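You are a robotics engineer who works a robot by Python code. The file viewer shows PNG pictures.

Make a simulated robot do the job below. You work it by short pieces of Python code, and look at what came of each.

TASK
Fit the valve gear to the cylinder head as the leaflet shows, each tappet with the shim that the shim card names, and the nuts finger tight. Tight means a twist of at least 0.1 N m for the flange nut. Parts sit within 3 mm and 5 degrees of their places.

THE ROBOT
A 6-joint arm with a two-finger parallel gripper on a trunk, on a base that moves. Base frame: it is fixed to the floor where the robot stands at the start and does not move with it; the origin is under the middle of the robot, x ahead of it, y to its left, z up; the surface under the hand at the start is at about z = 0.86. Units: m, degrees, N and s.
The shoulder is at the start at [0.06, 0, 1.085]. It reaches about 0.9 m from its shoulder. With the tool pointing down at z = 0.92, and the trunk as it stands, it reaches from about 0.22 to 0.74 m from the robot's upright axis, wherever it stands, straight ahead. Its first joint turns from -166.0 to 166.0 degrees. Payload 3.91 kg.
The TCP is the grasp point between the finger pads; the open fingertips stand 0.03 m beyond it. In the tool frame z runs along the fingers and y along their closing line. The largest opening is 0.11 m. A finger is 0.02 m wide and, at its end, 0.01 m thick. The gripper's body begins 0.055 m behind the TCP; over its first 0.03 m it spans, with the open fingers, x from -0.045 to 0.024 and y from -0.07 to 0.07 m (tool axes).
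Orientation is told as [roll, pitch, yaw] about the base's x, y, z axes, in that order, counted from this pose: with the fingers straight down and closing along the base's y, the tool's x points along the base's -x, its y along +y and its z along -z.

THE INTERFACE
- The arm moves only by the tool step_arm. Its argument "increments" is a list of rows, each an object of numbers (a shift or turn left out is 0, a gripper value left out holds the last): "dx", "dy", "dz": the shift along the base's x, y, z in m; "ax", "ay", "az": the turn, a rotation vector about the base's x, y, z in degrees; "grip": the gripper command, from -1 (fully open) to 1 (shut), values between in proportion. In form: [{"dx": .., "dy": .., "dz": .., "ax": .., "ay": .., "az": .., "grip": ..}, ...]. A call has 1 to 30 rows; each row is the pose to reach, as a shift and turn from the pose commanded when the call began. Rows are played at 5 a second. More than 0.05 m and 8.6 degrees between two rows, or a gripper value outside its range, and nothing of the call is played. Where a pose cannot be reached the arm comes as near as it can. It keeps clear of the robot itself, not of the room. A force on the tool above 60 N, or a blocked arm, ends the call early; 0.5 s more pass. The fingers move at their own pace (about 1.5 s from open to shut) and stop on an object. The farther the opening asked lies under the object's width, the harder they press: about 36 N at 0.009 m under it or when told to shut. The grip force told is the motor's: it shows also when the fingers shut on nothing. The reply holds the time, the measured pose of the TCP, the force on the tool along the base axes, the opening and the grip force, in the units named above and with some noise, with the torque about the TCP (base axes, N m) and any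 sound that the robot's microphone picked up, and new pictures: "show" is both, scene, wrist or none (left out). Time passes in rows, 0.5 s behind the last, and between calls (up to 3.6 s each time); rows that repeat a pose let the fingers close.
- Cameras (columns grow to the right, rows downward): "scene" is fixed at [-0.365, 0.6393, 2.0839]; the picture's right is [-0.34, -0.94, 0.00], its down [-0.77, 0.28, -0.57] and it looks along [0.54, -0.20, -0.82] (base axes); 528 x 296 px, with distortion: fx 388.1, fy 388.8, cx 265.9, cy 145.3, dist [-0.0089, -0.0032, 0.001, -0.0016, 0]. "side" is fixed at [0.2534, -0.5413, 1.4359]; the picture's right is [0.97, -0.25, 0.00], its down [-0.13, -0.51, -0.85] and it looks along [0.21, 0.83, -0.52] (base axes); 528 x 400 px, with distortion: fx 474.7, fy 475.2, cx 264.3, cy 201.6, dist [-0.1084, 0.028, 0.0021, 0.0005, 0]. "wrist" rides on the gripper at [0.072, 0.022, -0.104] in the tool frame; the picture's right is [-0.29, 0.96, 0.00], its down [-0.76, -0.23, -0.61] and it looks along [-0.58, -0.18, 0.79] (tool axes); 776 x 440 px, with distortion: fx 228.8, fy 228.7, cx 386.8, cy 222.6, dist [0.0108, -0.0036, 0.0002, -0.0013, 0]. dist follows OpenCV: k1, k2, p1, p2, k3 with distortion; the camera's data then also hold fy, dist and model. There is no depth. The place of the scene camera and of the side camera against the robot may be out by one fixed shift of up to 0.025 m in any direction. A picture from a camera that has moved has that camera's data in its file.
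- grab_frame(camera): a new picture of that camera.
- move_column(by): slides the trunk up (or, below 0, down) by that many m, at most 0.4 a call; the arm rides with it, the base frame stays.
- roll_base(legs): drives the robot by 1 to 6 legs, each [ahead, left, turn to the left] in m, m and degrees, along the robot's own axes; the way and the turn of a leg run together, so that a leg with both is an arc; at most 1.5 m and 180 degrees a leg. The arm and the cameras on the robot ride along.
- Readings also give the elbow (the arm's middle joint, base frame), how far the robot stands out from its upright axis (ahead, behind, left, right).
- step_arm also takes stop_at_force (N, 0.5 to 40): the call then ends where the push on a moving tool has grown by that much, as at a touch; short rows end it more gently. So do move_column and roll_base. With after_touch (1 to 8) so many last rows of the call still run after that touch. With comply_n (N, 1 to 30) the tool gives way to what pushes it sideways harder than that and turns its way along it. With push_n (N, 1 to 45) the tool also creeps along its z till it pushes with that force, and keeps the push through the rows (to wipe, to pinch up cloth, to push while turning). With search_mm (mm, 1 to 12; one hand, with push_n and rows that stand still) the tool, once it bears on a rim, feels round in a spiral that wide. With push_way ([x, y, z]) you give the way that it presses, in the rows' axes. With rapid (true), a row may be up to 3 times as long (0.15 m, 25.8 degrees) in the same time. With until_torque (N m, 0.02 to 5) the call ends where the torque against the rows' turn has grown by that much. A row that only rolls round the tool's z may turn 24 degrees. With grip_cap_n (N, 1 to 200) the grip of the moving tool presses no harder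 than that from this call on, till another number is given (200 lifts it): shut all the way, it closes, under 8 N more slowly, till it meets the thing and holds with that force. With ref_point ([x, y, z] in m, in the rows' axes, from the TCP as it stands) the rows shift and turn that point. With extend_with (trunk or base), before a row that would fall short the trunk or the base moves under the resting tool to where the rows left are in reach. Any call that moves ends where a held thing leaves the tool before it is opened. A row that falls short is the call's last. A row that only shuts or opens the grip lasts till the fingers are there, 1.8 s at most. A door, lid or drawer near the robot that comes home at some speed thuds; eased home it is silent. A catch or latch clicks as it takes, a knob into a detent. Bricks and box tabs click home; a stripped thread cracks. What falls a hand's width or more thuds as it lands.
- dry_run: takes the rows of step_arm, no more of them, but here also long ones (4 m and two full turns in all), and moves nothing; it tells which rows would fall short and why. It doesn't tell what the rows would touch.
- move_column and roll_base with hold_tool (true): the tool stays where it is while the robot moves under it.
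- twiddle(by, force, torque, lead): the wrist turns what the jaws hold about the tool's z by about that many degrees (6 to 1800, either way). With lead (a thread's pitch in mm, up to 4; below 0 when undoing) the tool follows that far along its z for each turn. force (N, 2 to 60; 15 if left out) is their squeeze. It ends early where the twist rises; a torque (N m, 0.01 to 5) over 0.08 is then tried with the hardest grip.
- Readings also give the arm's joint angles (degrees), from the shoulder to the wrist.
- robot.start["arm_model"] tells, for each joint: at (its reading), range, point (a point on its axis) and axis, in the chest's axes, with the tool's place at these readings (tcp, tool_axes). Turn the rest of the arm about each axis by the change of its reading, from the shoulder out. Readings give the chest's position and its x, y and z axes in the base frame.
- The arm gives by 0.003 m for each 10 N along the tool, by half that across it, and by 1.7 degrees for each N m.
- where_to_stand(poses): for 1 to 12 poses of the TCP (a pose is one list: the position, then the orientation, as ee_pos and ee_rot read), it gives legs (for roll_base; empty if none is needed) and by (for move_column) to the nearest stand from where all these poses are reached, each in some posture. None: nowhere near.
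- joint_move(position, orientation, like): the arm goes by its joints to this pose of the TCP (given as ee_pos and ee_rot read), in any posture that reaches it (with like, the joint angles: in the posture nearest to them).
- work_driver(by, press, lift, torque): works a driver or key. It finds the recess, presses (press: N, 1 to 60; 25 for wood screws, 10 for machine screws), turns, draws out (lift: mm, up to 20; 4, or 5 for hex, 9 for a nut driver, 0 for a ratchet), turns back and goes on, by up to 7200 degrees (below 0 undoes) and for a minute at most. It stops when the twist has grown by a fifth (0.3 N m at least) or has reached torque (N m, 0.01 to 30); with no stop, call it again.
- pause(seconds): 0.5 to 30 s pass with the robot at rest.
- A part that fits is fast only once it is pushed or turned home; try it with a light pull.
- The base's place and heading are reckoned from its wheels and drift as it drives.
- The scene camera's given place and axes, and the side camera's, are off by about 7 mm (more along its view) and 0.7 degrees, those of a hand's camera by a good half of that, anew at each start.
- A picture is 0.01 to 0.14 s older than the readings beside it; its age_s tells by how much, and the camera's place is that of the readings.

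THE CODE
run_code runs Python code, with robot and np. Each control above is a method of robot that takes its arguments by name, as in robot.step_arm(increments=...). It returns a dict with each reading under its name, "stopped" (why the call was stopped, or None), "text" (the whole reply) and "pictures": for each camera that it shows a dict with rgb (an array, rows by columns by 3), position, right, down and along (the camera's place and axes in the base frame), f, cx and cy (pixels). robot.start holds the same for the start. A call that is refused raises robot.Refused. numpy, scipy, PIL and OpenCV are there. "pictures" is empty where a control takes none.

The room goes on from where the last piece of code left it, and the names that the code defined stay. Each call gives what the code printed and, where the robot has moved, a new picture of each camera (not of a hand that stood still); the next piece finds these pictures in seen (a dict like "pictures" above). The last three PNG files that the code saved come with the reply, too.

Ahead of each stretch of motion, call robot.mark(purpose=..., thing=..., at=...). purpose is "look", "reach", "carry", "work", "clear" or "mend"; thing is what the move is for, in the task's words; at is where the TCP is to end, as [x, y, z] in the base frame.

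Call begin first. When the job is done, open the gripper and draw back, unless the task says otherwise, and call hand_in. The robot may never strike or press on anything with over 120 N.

Request:
begin()

```text
The code runs in /workdir/runs/start0.
time_s: 0.0
ee_pos: [0.3974, -0.0071, 1.2176]
ee_rot: [0.0, 0.0, 0.0]
ft_force: [0.0, 0.4, 0.4]
moment: [0.0, 0.01, 0.02]
opening: 0.1101
grasp_force: 0.1
joint angles: [1.2, 4.9, 0.0, 84.5, 0.0, 90.6, -1.2]
elbow: [0.0595, 0.0007, 1.45]
trunk travel left (down, up): [-0.525, 0.065]
robot x, y, heading: [-0.0021, 0.0, 0.1]
stands out: [0.443, 0.296, 0.296, 0.296]
chest position: [0.0002, -0.0003, 1.0841]
chest axes: [[1.0, 0.0, -0.0002], [0.0, 1.0, -0.0004], [0.0002, 0.0004, 1.0]]
at 0 s; pictures: scene, wrist, side
```

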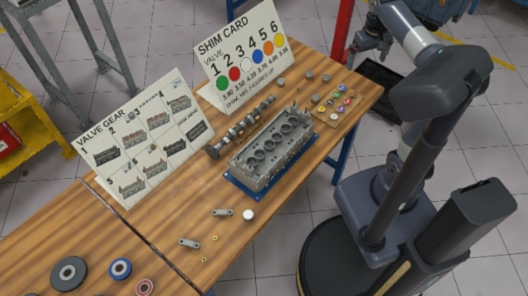

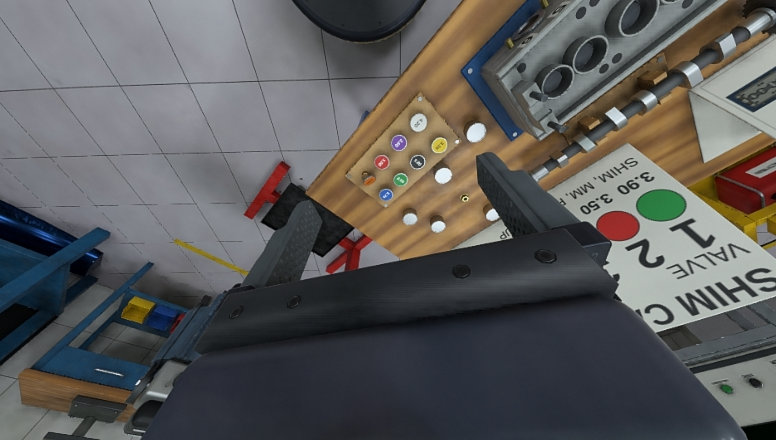

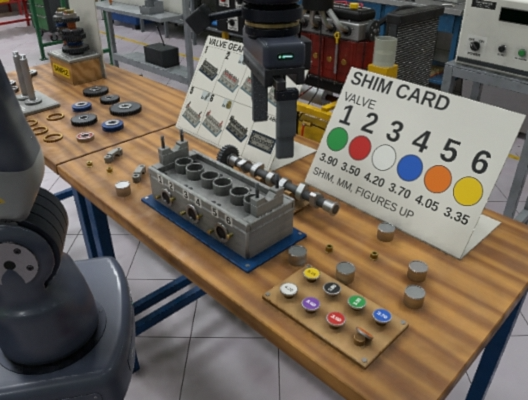

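```python
import cv2, os
from PIL import Image
print(robot.start.keys())
for k,v in robot.start.items():
    if k not in('pictures',): print(k, v)
P=robot.start['pictures']
for k,v in P.items():
    print(k,{a:(b if a!='rgb' else b.shape) for a,b in v.items()})
def up(rgb,box,s,name):
    x0,y0,x1,y1=box
    im=Image.fromarray(rgb[y0:y1,x0:x1]).resize((int((x1-x0)*s),int((y1-y0)*s)),Image.LANCZOS); im.save(name)
up(P['scene']['rgb'],(60,50,230,220),6,'a.png')
up(P['scene']['rgb'],(160,50,390,280),5,'b.png')
up(P['side']['rgb'],(60,20,528,380),3,'c.png')
print(os.getcwd(), os.listdir('.'))
```

```text
dict_keys(['stopped', 'text', 'time_s', 'ee_pos', 'ee_rot', 'ft_force', 'moment', 'opening', 'grasp_force', 'joint angles', 'elbow', 'trunk travel left (down, up)', 'robot x, y, heading', 'stands out', 'chest position', 'chest axes', 'pictures', 'arm_model'])
stopped None
text time_s: 0.0
ee_pos: [0.3974, -0.0071, 1.2176]
ee_rot: [0.0, 0.0, 0.0]
ft_force: [0.0, 0.4, 0.4]
moment: [0.0, 0.01, 0.02]
opening: 0.1101
grasp_force: 0.1
joint angles: [1.2, 4.9, 0.0, 84.5, 0.0, 90.6, -1.2]
elbow: [0.0595, 0.0007, 1.45]
trunk travel left (down, up): [-0.525, 0.065]
robot x, y, heading: [-0.0021, 0.0, 0.1]
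stands out: [0.443, 0.296, 0.296, 0.296]
chest position: [0.0002, -0.0003, 1.0841]
chest axes: [[1.0, 0.0, -0.0002], [0.0, 1.0, -0.0004], [0.0002, 0.0004, 1.0]]
time_s 0.0
ee_pos [0.3974, -0.0071, 1.2176]
ee_rot [0.0, 0.0, 0.0]
ft_force [0.0, 0.4, 0.4]
moment [0.0, 0.01, 0.02]
opening 0.1101
grasp_force 0.1
joint angles [1.2, 4.9, 0.0, 84.5, 0.0, 90.6, -1.2]
elbow [0.0595, 0.0007, 1.45]
trunk travel left (down, up) [-0.525, 0.065]
robot x, y, heading [-0.0021, 0.0, 0.1]
stands out [0.443, 0.296, 0.296, 0.296]
chest position [0.0002, -0.0003, 1.0841]
chest axes [[1.0, 0.0, -0.0002], [0.0, 1.0, -0.0004], [0.0002, 0.0004, 1.0]]
arm_model {'at': [1.21, 4.9, 0.0, 84.46, 0.0, 90.64, -1.21], 'range': [[-164.0, 164.0], [-84.0, 118.0], [0.0, 0.0], [2.0, 152.0], [-164.0, 164.0], [-115.0, 115.0], [-172.0, 172.0]], 'point': [[0.0598, -0.0004, -0.1655], [0.0597, -0.0005, 0.0002], [0.069, -0.0007, 0.109], [0.0609, -0.0007, 0.3654], [0.1687, -0.0029, 0.3366], [0.3971, -0.0078, 0.3392], [0.3971, -0.0078, 0.2692]], 'axis': [[0.0002, 0.0004, -1.0], [0.0211, 0.9998, 0.0005], [0.0, 0.0, 0.0], [0.0211, 0.9998, 0.0005], [0.9997, -0.0212, 0.0114], [0.0211, 0.9998, 0.0004], [0.0002, 0.0004, -1.0]], 'slides': [False, False, False, False, False, False, False], 'tcp': [0.3971, -0.0077, 0.1342], 'tool_axes': [[-1.0, 0.0, -0.0002], [0.0, 1.0, 0.0004], [0.0002, 0.0004, -1.0]]}
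scene {'position': array([-0.365 ,  0.6393,  2.0839]), 'right': array([-0.3415, -0.9399,  0.    ]), 'down': array([-0.7705,  0.28  , -0.5727]), 'along': array([ 0.5382, -0.1956, -0.8198]), 'f': 388.1, 'cx': 265.9, 'cy': 145.3, 'fy': 388.8, 'dist': array([-0.0089, -0.0032,  0.001 , -0.0016,  0.    ]), 'model': 'radial', 'age_s': 0.055, 'rgb': (296, 528, 3)}
wrist {'position': array([0.3251, 0.0165, 1.3226]), 'right': array([ 2.895e-01,  9.572e-01, -4.000e-04]), 'down': array([ 0.7597, -0.2295,  0.6085]), 'along': array([ 0.5824, -0.1765, -0.7935]), 'f': 228.8, 'cx': 386.8, 'cy': 222.6, 'fy': 228.7, 'dist': array([ 0.0108, -0.0036,  0.0002, -0.0013,  0.    ]), 'model': 'radial', 'age_s': 0.045, 'rgb': (440, 776, 3)}
side {'position': array([ 0.2534, -0.5413,  1.4359]), 'right': array([ 0.9683, -0.2499,  0.    ]), 'down': array([-0.1305, -0.5057, -0.8528]), 'along': array([ 0.2131,  0.8257, -0.5223]), 'f': 474.7, 'cx': 264.3, 'cy': 201.6, 'fy': 475.2, 'dist': array([-0.1084,  0.028 ,  0.0021,  0.0005,  0.    ]), 'model': 'radial', 'age_s': 0.027, 'rgb': (400, 528, 3)}
/workdir/runs/start0 ['now.json', '.link', '.new', 'a.png', '.mark', 'c.png', '.shown', 'printed.txt', 'pics', 'b.png']
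at 0 s; pictures: a.png, b.png, c.png
```

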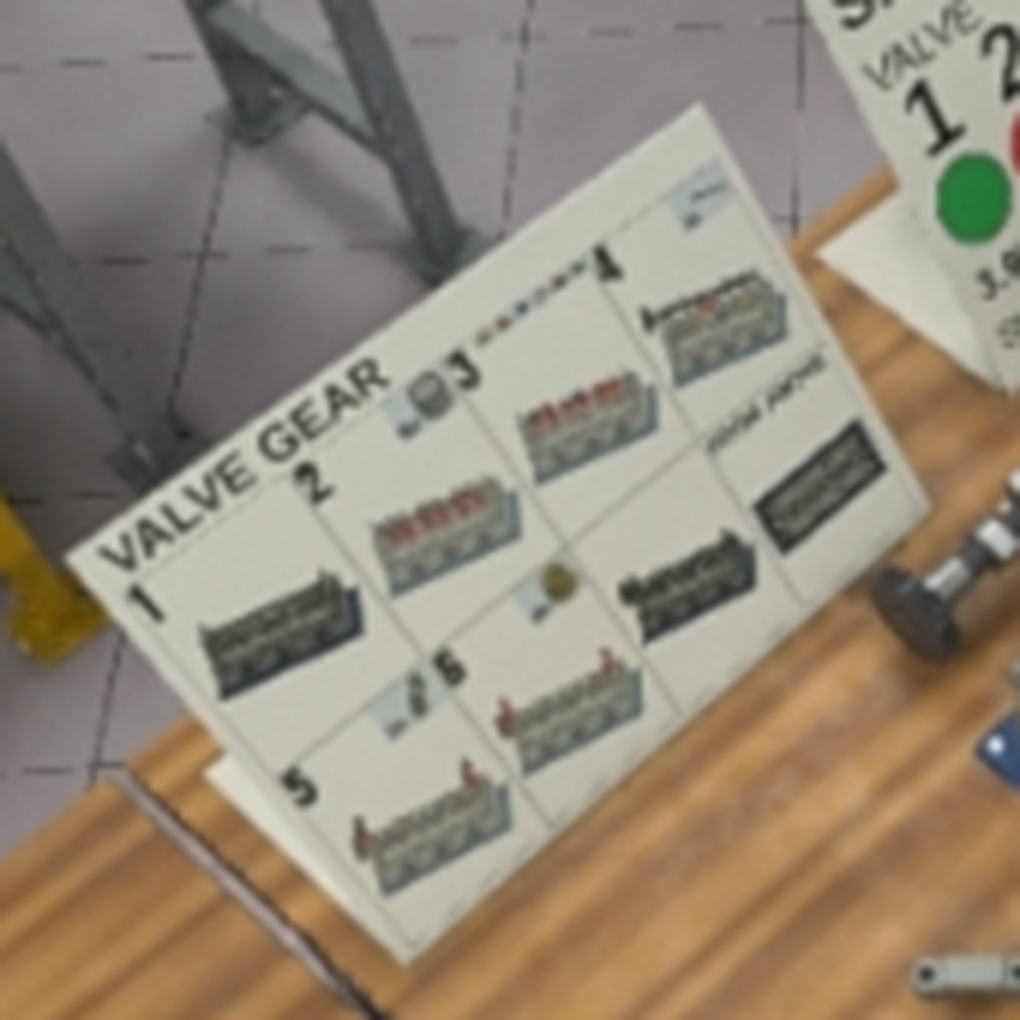

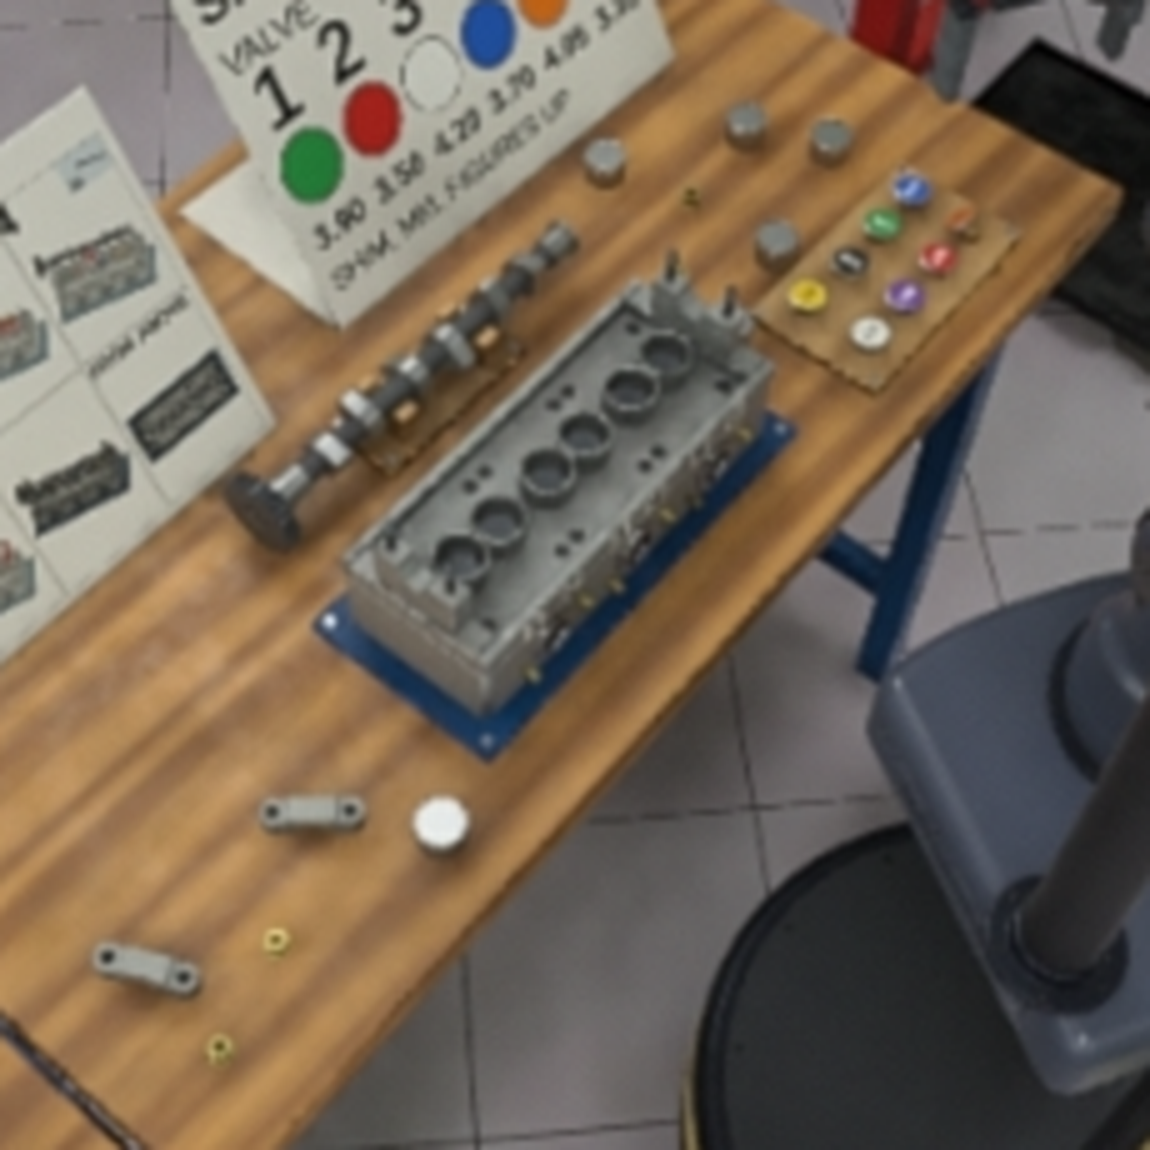

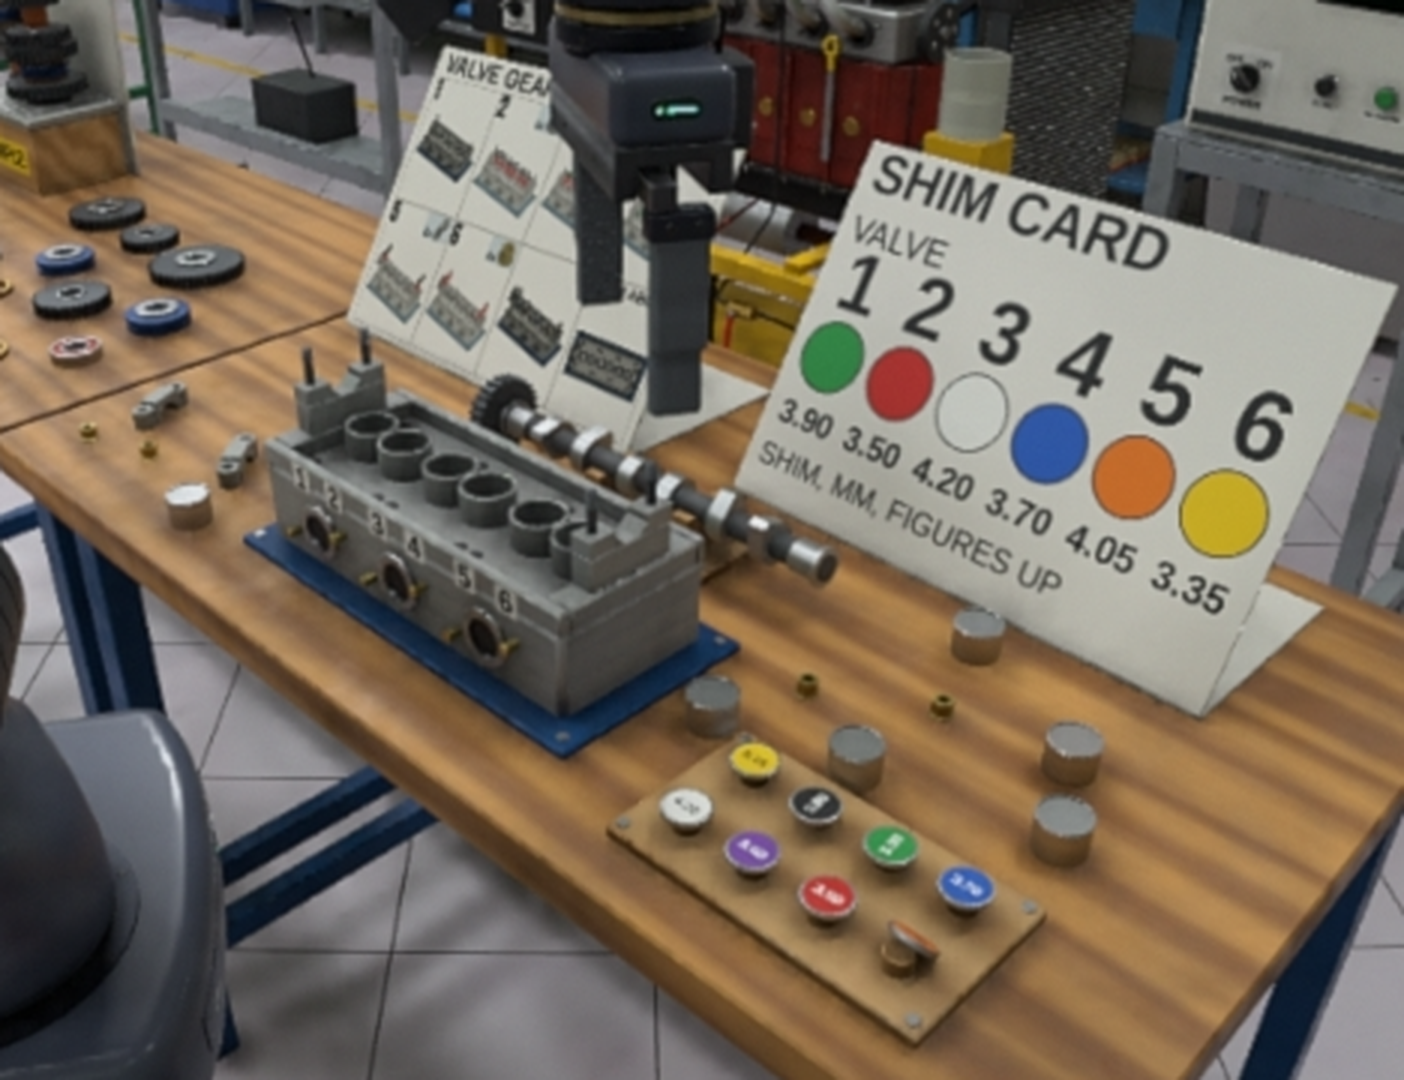

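```python
def avg(cam,n=8):
    acc=None
    for i in range(n):
        r=robot.grab_frame(camera=cam); p=r['pictures'][cam]
        acc=p['rgb'].astype(float) if acc is None else acc+p['rgb']
    q=dict(p); q['rgb']=np.clip(acc/n+.5,0,255).astype(np.uint8); return q
S0=avg('scene');D0=avg('side');W0=avg('wrist')
def up(rgb,box,s,name):
    x0,y0,x1,y1=box
    im=Image.fromarray(rgb[y0:y1,x0:x1]).resize((int((x1-x0)*s),int((y1-y0)*s)),Image.BICUBIC); im.save(name)
up(D0['rgb'],(255,215,435,375),7,'a.png')
up(W0['rgb'],(330,70,520,250),6,'b.png')
up(W0['rgb'],(450,0,776,200),4,'c.png')
print(robot.grab_frame(camera='side')['text'])
```

```text
taken
at 0 s; pictures: a.png, b.png, c.png
```

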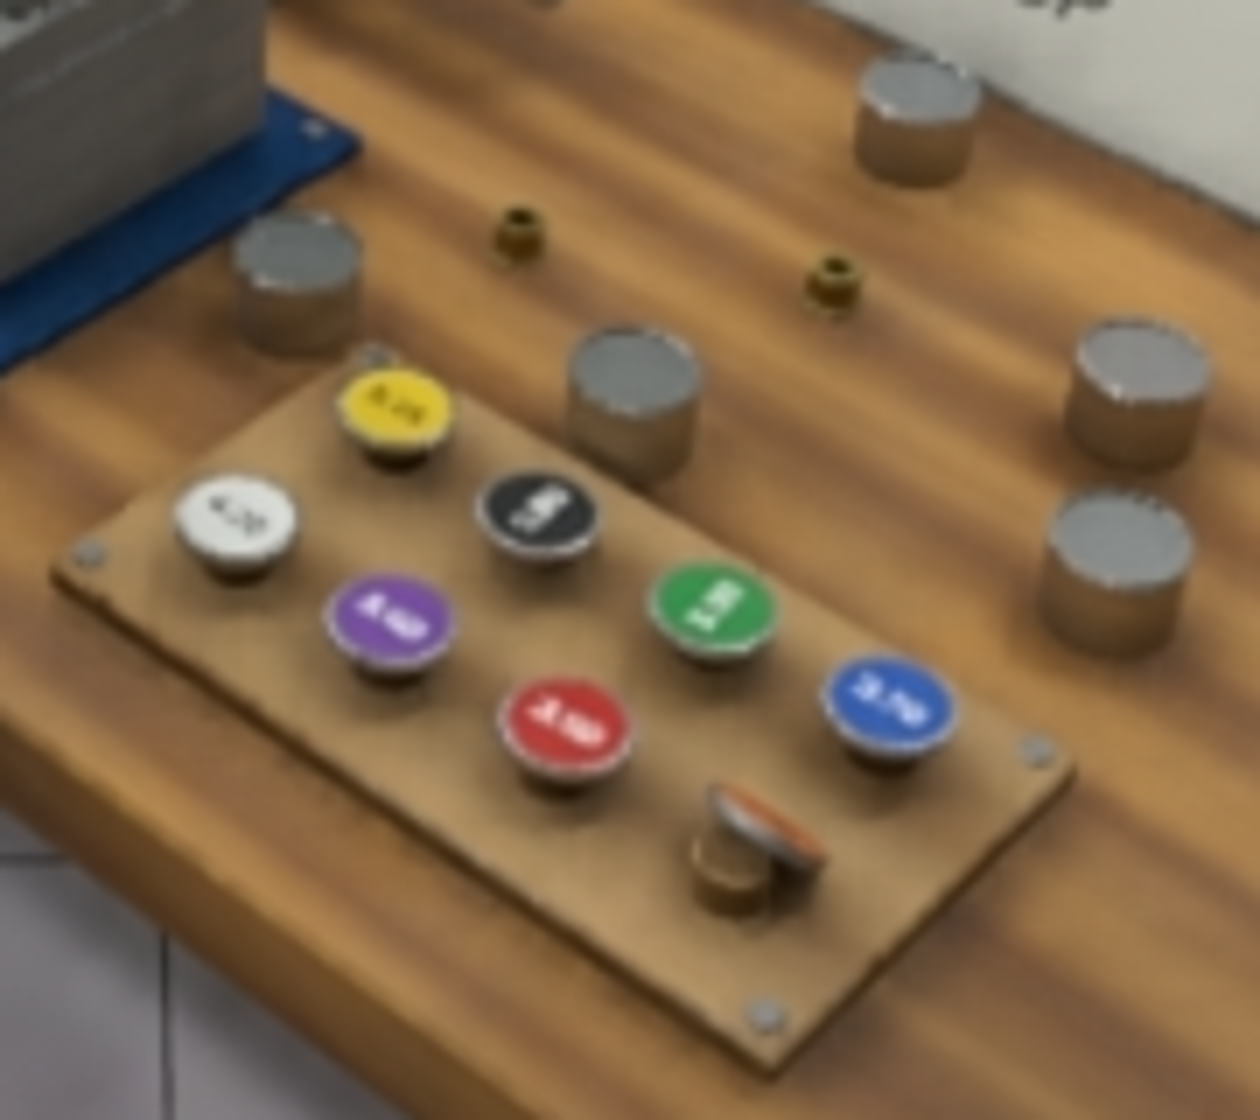

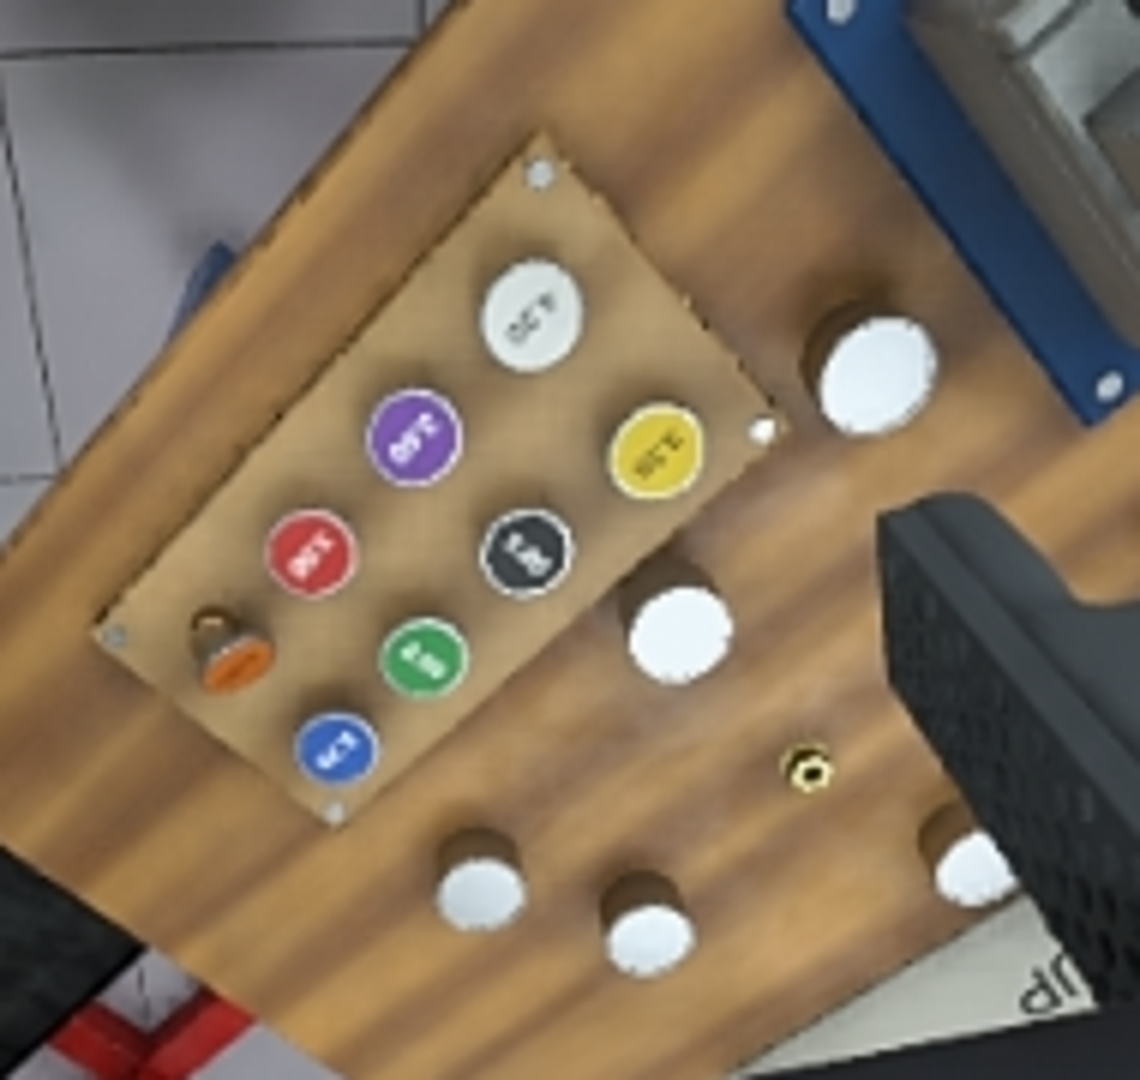

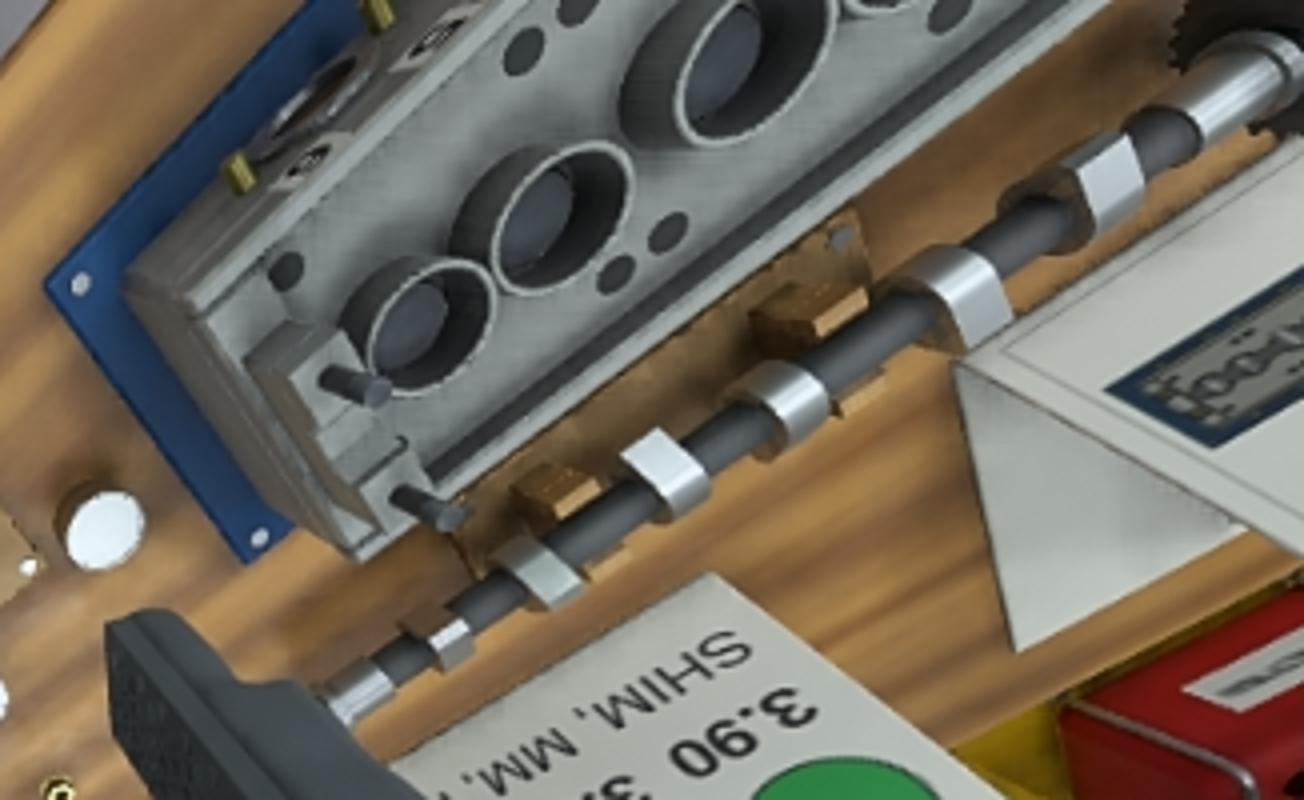

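```python
from scipy.optimize import least_squares
from scipy.spatial.transform import Rotation as Rot
np.set_printoptions(precision=4,suppress=True,linewidth=150)
def KD(c): return np.array([[c['f'],0,c['cx']],[0,c['fy'],c['cy']],[0,0,1.]]),np.array(c['dist'],float)
def Rm(c):
    R=np.array([c['right'],c['down'],c['along']],float); u,s,vt=np.linalg.svd(R); return u@vt
def proj(c,X):
    X=np.asarray(X,float); sh=X.shape[:-1]
    Y=(X.reshape(-1,3)-c['position'])@Rm(c).T
    x=Y[:,0]/Y[:,2];y=Y[:,1]/Y[:,2];k1,k2,p1,p2,k3=c['dist'];r2=x*x+y*y
    g=1+k1*r2+k2*r2*r2+k3*r2**3
    xd=x*g+2*p1*x*y+p2*(r2+2*x*x); yd=y*g+p1*(r2+2*y*y)+2*p2*x*y
    return np.stack([c['f']*xd+c['cx'],c['fy']*yd+c['cy']],-1).reshape(sh+(2,))
def ray(c,uv):
    K,D=KD(c); p=cv2.undistortPointsIter(np.array(uv,float).reshape(-1,1,2),K,D,None,None,(3,50,1e-9)).reshape(-1,2)
    d=np.c_[p,np.ones(len(p))]@Rm(c); d/=np.linalg.norm(d,axis=1)[:,None]
    return d.reshape(np.shape(uv)[:-1]+(3,))
def onz(c,uv,z):
    d=ray(c,uv); t=(z-c['position'][2])/d[...,2]; return c['position']+d*t[...,None]
def tri(obs):
    A=np.zeros((3,3));b=np.zeros(3)
    for c,uv in obs:
        d=ray(c,uv);M=np.eye(3)-np.outer(d,d);A+=M;b+=M@c['position']
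    X=np.linalg.solve(A,b); return X,[np.round(proj(c,X)-uv,1) for c,uv in obs]
def pa(x,y): return np.array([255+(x+.5)/7-.5,215+(y+.5)/7-.5])
def pw(x,y): return np.array([330+(x+.5)/6-.5,70+(y+.5)/6-.5])
def ps(x,y): return np.array([160+(x+.5)/5-.5,50+(y+.5)/5-.5])
pts={'white':(pa(237,517),pw(532,315),ps(869,333)),'yellow':(pa(396,408),pw(657,451),ps(807,295)),'purple':(pa(391,618),pw(414,437),ps(904,294)),
'black':(pa(539,511),pw(527,552),ps(849,260)),'red':(pa(566,722),pw(311,553),ps(937,257)),'green':(pa(714,606),pw(424,657),ps(881,223)),'blue':(pa(890,701),pw(337,748),ps(911,187)),
'tA':(pa(298,251),pw(878,376),None),'tB':(pa(635,371),pw(681,634),ps(777,239)),'tC':(pa(1121,539),pw(482,894),ps(832,135)),'tD':(pa(1143,361),pw(650,939),ps(746,121)),'tE':(pa(920,90),None,ps(605,157)),
'sc1':(pa(89,553),pw(540,173),None),'sc2':(pa(767,1016),pw(114,636),None),'sc3':(pa(1036,751),pw(334,811),None),'sc4':(pa(374,355),pw(762,430),None),'b1':(pa(315,128),pw(1110,386),None)}
for k,v in pts.items():
    o=[(c,u) for c,u in zip((D0,W0,S0),v) if u is not None]
    print(k,*tri(o))
```

```text
white [0.4516 0.0466 0.8836] [array([ 2., -1.]), array([4.5, 2.7]), array([2.5, 1.9])]
yellow [0.5043 0.0768 0.8822] [array([ 2.3, -0.8]), array([4.4, 2.6]), array([2.4, 2.1])]
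purple [0.4767 0.0029 0.8848] [array([ 2.2, -1.4]), array([4.4, 2.8]), array([2.6, 2.1])]
black [0.5251 0.0294 0.8838] [array([ 2.3, -1. ]), array([4.2, 2.6]), array([2.4, 2.2])]
red [ 0.5037 -0.0401  0.8851] [array([ 2. , -1.3]), array([4.2, 2.5]), array([2.5, 1.9])]
green [ 0.5529 -0.0133  0.8839] [array([ 2.2, -1. ]), array([4.2, 2.5]), array([2.5, 2.1])]
blue [ 0.5792 -0.0538  0.8851] [array([ 2.2, -1.3]), array([3.9, 2.6]), array([2.4, 2.2])]
tA [0.4918 0.1368 0.8889] [array([-0.4,  0.2]), array([0. , 0.4])]
tB [0.5701 0.075  0.8811] [array([ 2.3, -0.3]), array([3.9, 1.9]), array([2. , 1.9])]
tC [ 0.6609 -0.0179  0.8824] [array([ 2.4, -0.4]), array([3.7, 2. ]), array([2.1, 2. ])]
tD [0.7043 0.044  0.88  ] [array([ 2.9, -0.1]), array([3.8, 1.5]), array([1.9, 1.9])]
tE [0.7075 0.1805 0.8815] [array([ 2.7, -2.5]), array([0.5, 1.7])]
sc1 [0.4105 0.0503 0.8754] [array([-0.5,  0.1]), array([0.1, 0.6])]
sc2 [ 0.5116 -0.1248  0.8746] [array([-1.2,  0.6]), array([0.2, 0.9])]
sc3 [ 0.6039 -0.0714  0.8755] [array([-0.8,  0.5]), array([0.2, 0.6])]
sc4 [0.5027 0.1034 0.877 ] [array([-0.4,  0.2]), array([0.1, 0.4])]
b1 [0.522  0.2113 0.8733] [array([-0.2,  0.1]), array([0. , 0.2])]
at 0 s; pictures: none, as the robot has not moved
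```

```python
up(D0['rgb'],(140,120,320,280),7,'a.png')
up(D0['rgb'],(220,10,330,170),7,'b.png')
up(S0['rgb'],(200,80,340,210),9,'c.png')
```

```text
at 0 s; pictures: a.png, b.png, c.png
```

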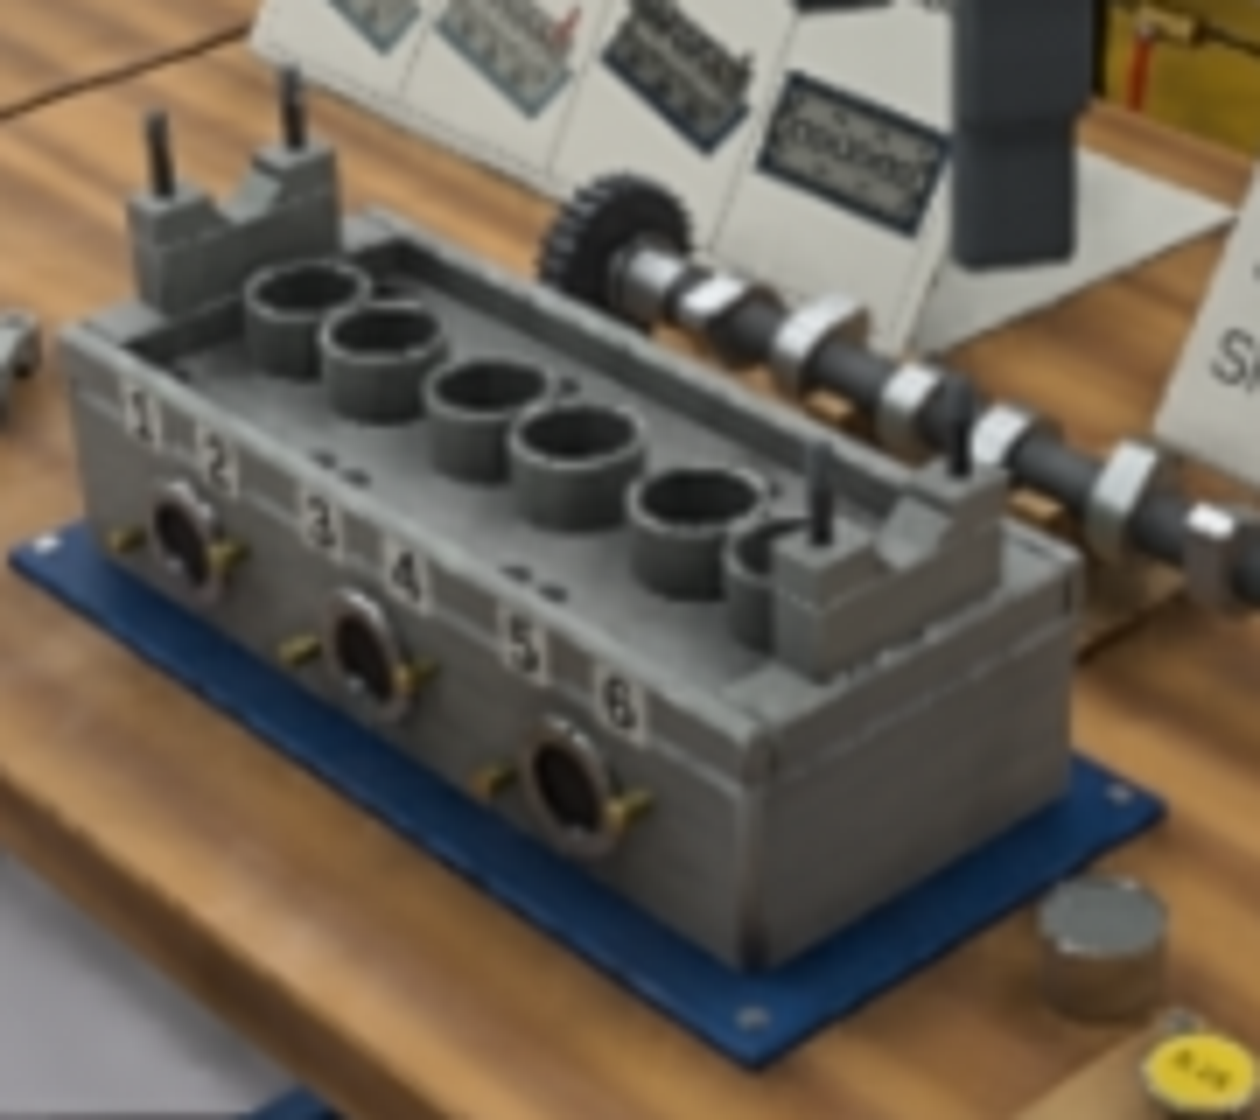

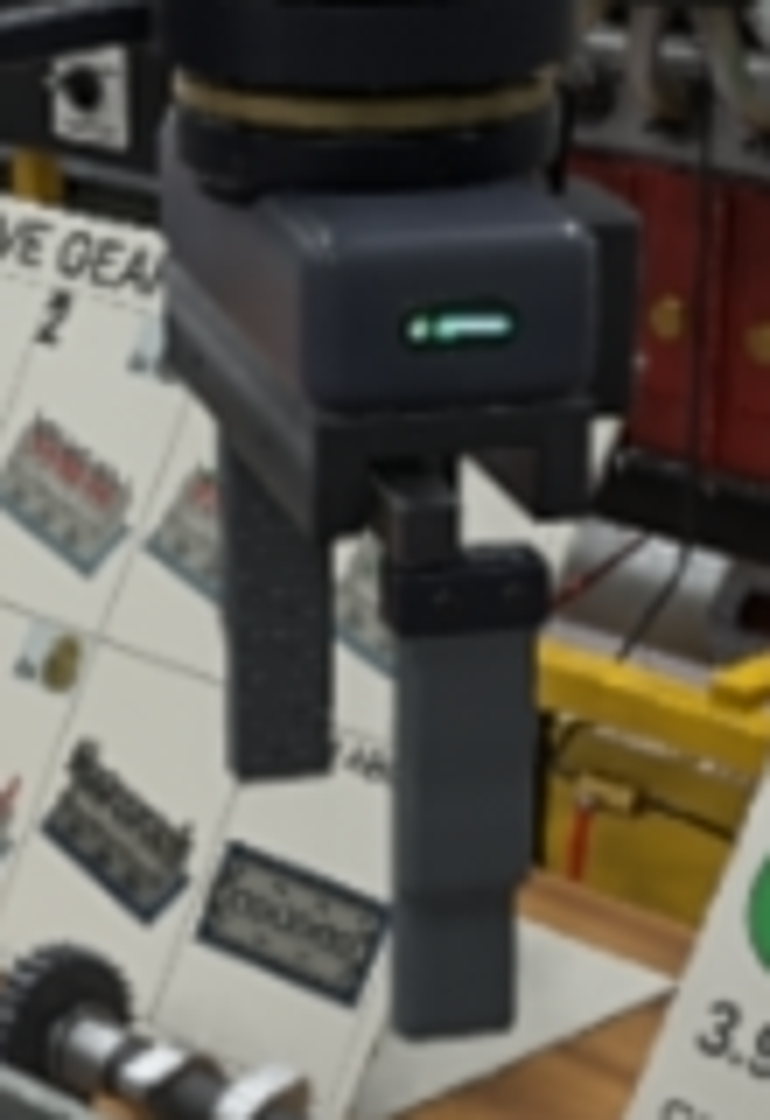

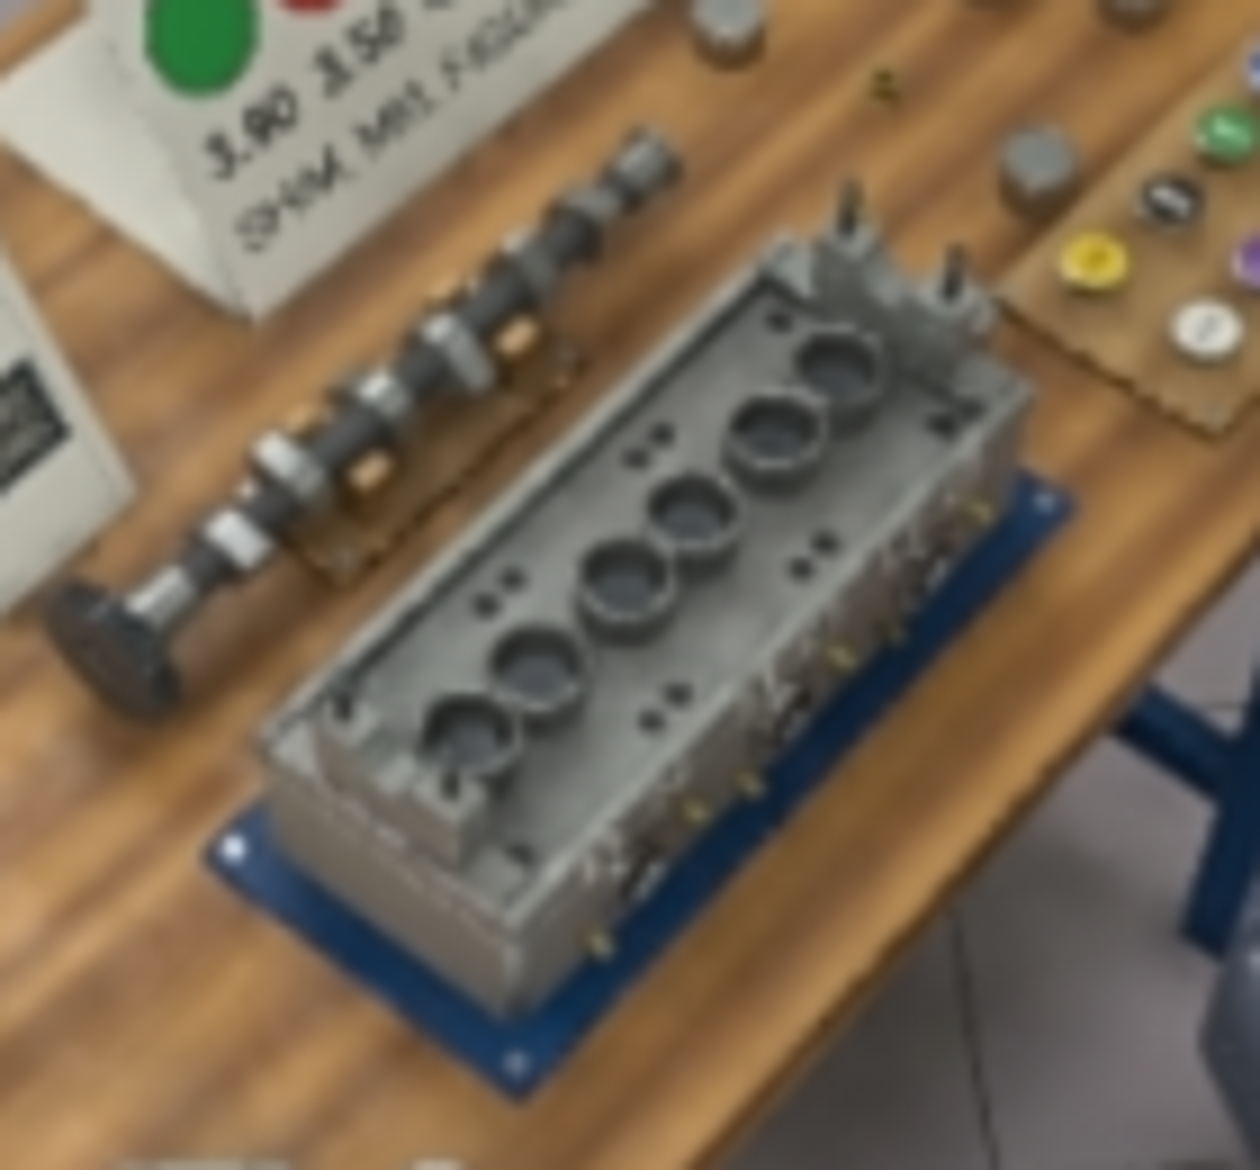

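```python
def tool_R(rot): return Rot.from_euler('xyz',rot,degrees=True).as_matrix()@np.diag([-1.,1,-1])
st=robot.start
T0=(np.array(st['ee_pos']),tool_R(st['ee_rot']))
def draw(c,box,s,name,pts=(),lines=(),col=(255,0,0)):
    x0,y0,x1,y1=box
    im=np.array(Image.fromarray(c['rgb'][y0:y1,x0:x1]).resize((int((x1-x0)*s),int((y1-y0)*s)),Image.BICUBIC))
    f=lambda u:(np.asarray(u)-[x0,y0]+.5)*s-.5
    for p in pts:
        u=f(proj(c,p)); cv2.drawMarker(im,tuple(int(round(a)) for a in u),col,cv2.MARKER_CROSS,11,1)
    for L in lines:
        u=f(proj(c,L)); cv2.polylines(im,[np.round(u*16).astype(np.int32)],False,col,1,cv2.LINE_AA,4)
    Image.fromarray(im).save(name)
tips=[T0[0]+T0[1]@np.array([sx*.01,sy*y,.03]) for sx in(-1,1) for sy in(-1,1) for y in(.055,.065)]
draw(W0,(440,130,620,270),7,'a.png',tips)
draw(W0,(230,170,370,310),7,'b.png',tips)
draw(D0,(220,10,330,170),7,'c.png',tips)
```

```text
at 0 s; pictures: a.png, b.png, c.png
```

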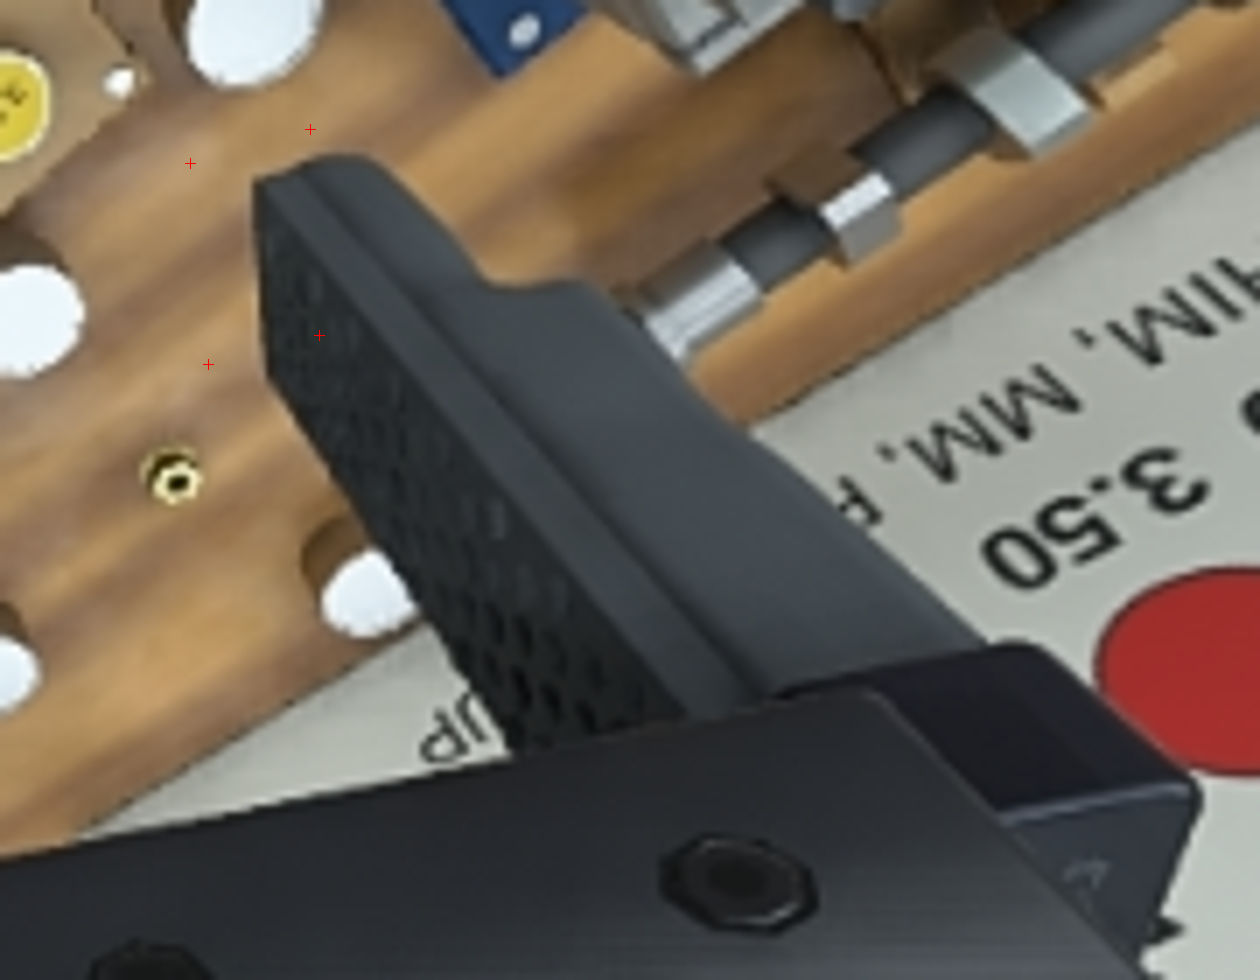

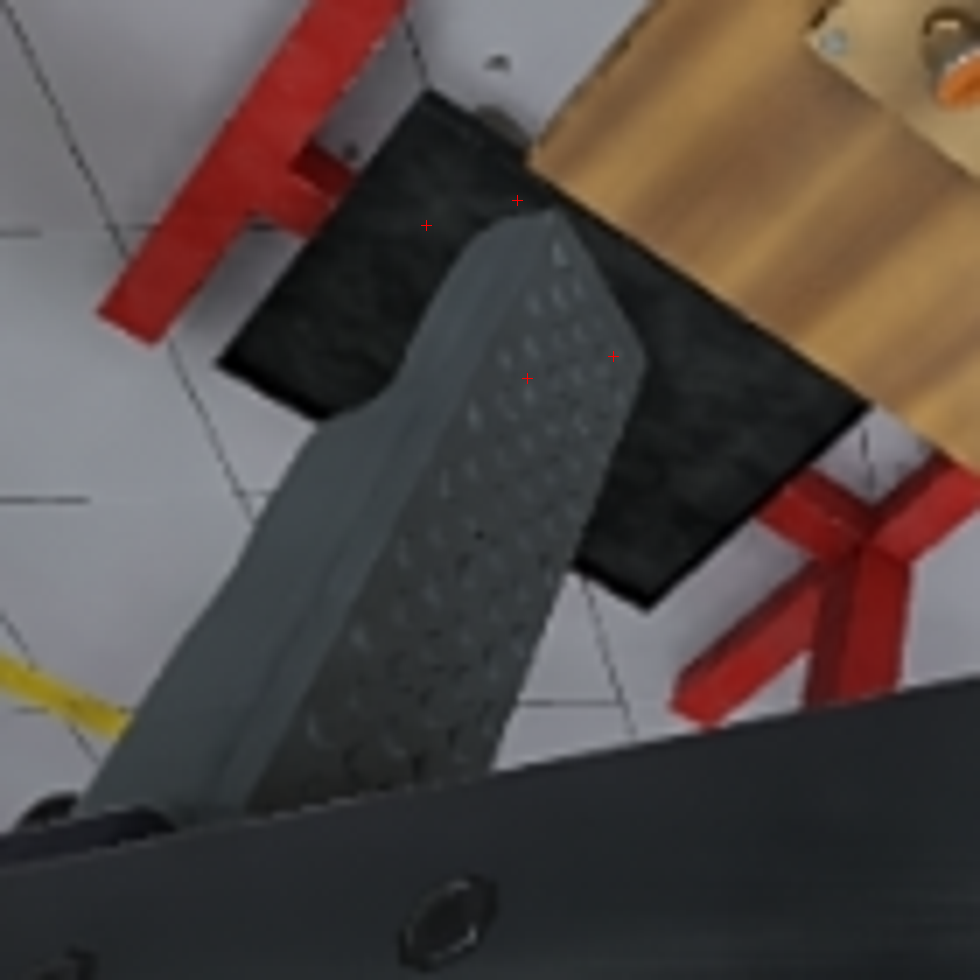

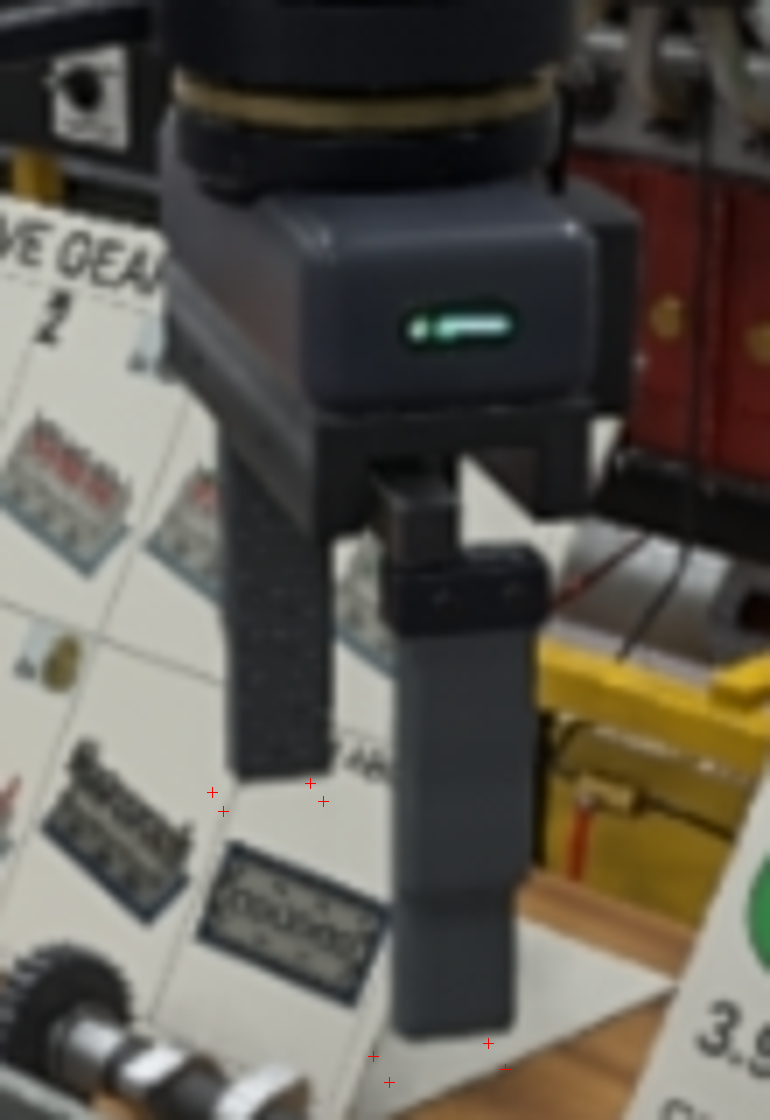

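```python
r=robot.grab_frame(camera='wrist'); print({k:v for k,v in r.items() if k!='pictures'})
for i in range(4):
    p=robot.grab_frame(camera='wrist')['pictures']['wrist']; print(p['position'],p['right'],p['along'],p['age_s'])
def cv(box,s): return lambda x,y: np.array([box[0]+(x+.5)/s-.5,box[1]+(y+.5)/s-.5])
FR={'S':S0,'D':D0,'W0':W0}
OBS=[] # (frame, name, uv, sigma)
for k,v in pts.items():
    for f,u in zip(('D','W0','S'),v):
        if u is not None: OBS.append((f,k,u,0.3))
d=cv((140,120),7); s=cv((200,80),9); w=cv((450,0),4)
more={'b1':[], 'b2':[('D',d(752,1017)),('W0',w(80,283)),('S',s(1044,500))],'b3':[('D',d(46,543)),('S',s(516,1062))],'b4':[('S',s(233,849))],
'bore1':[('D',d(309,287)),('S',s(470,737))],'bore2':[('D',d(382,331)),('S',s(537,665))],'bore3':[('D',d(489,386)),('S',s(625,578))],
'bore4':[('D',d(576,432)),('S',s(693,509)),('W0',w(755,52))],'bore5':[('D',d(698,496)),('S',s(775,430)),('W0',w(563,217))],'bore6':[('S',s(840,365)),('W0',w(432,326))],
'st6n':[('D',d(818,447)),('S',s(956,250)),('W0',w(375,391))],'st6f':[('D',d(960,385)),('S',s(851,186)),('W0',w(451,517))],
'nutA':[('D',pa(520,215))],'nutB':[('D',pa(835,265)),('W0',pw(812,773)),('S',s(885,80))],
'cardL':[('S',s(255,322)),('W0',w(711,572))],'leafR':[('S',s(134,494)),('W0',w(956,362))],
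}
for k,v in more.items():
    if len(v)>1:
        for f,u in v: OBS.append((f,k,u,0.5))
# fixed points in the tool frame seen by the wrist camera
a=cv((440,130),7); b=cv((230,170),7)
TOOLOBS=[(np.array([.01,.055,.03]),a(253,180)),(np.array([-.01,.055,.03]),a(268,377)),(np.array([.01,-.055,.03]),b(555,207)),(np.array([-.01,-.055,.03]),b(645,360))]
c=cv((220,10),7)
FIX=[('D',T0[0]+T0[1]@np.array(p),u) for p,u in [([.01,.055,.03],c(232,780)),([-.01,.055,.03],c(331,772)),([.01,-.065,.03],c(396,1040)),([-.01,-.065,.03],c(514,1031))]]
# nominal mount
Rc_t=Rm(W0)@T0[1]   # rows: cam axes in tool frame
print(Rc_t, T0[1].T@(W0['position']-T0[0]))
pc_t=np.array([.072,.022,-.104])
```

```text
{'stopped': None, 'text': 'taken', 'taken': ''}
[0.3251 0.0165 1.3226] [ 0.2895  0.9572 -0.0004] [ 0.5824 -0.1765 -0.7935] 0.045
[0.3251 0.0165 1.3226] [ 0.2895  0.9572 -0.0004] [ 0.5824 -0.1765 -0.7935] 0.045
[0.3251 0.0165 1.3226] [ 0.2895  0.9572 -0.0004] [ 0.5824 -0.1765 -0.7935] 0.045
[0.3251 0.0165 1.3226] [ 0.2895  0.9572 -0.0004] [ 0.5824 -0.1765 -0.7935] 0.045
[[-0.2895  0.9572  0.0004]
 [-0.7596 -0.2295 -0.6085]
 [-0.5824 -0.1765  0.7935]] [ 0.0723  0.0236 -0.105 ]
at 0 s; pictures: none, as the robot has not moved
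```

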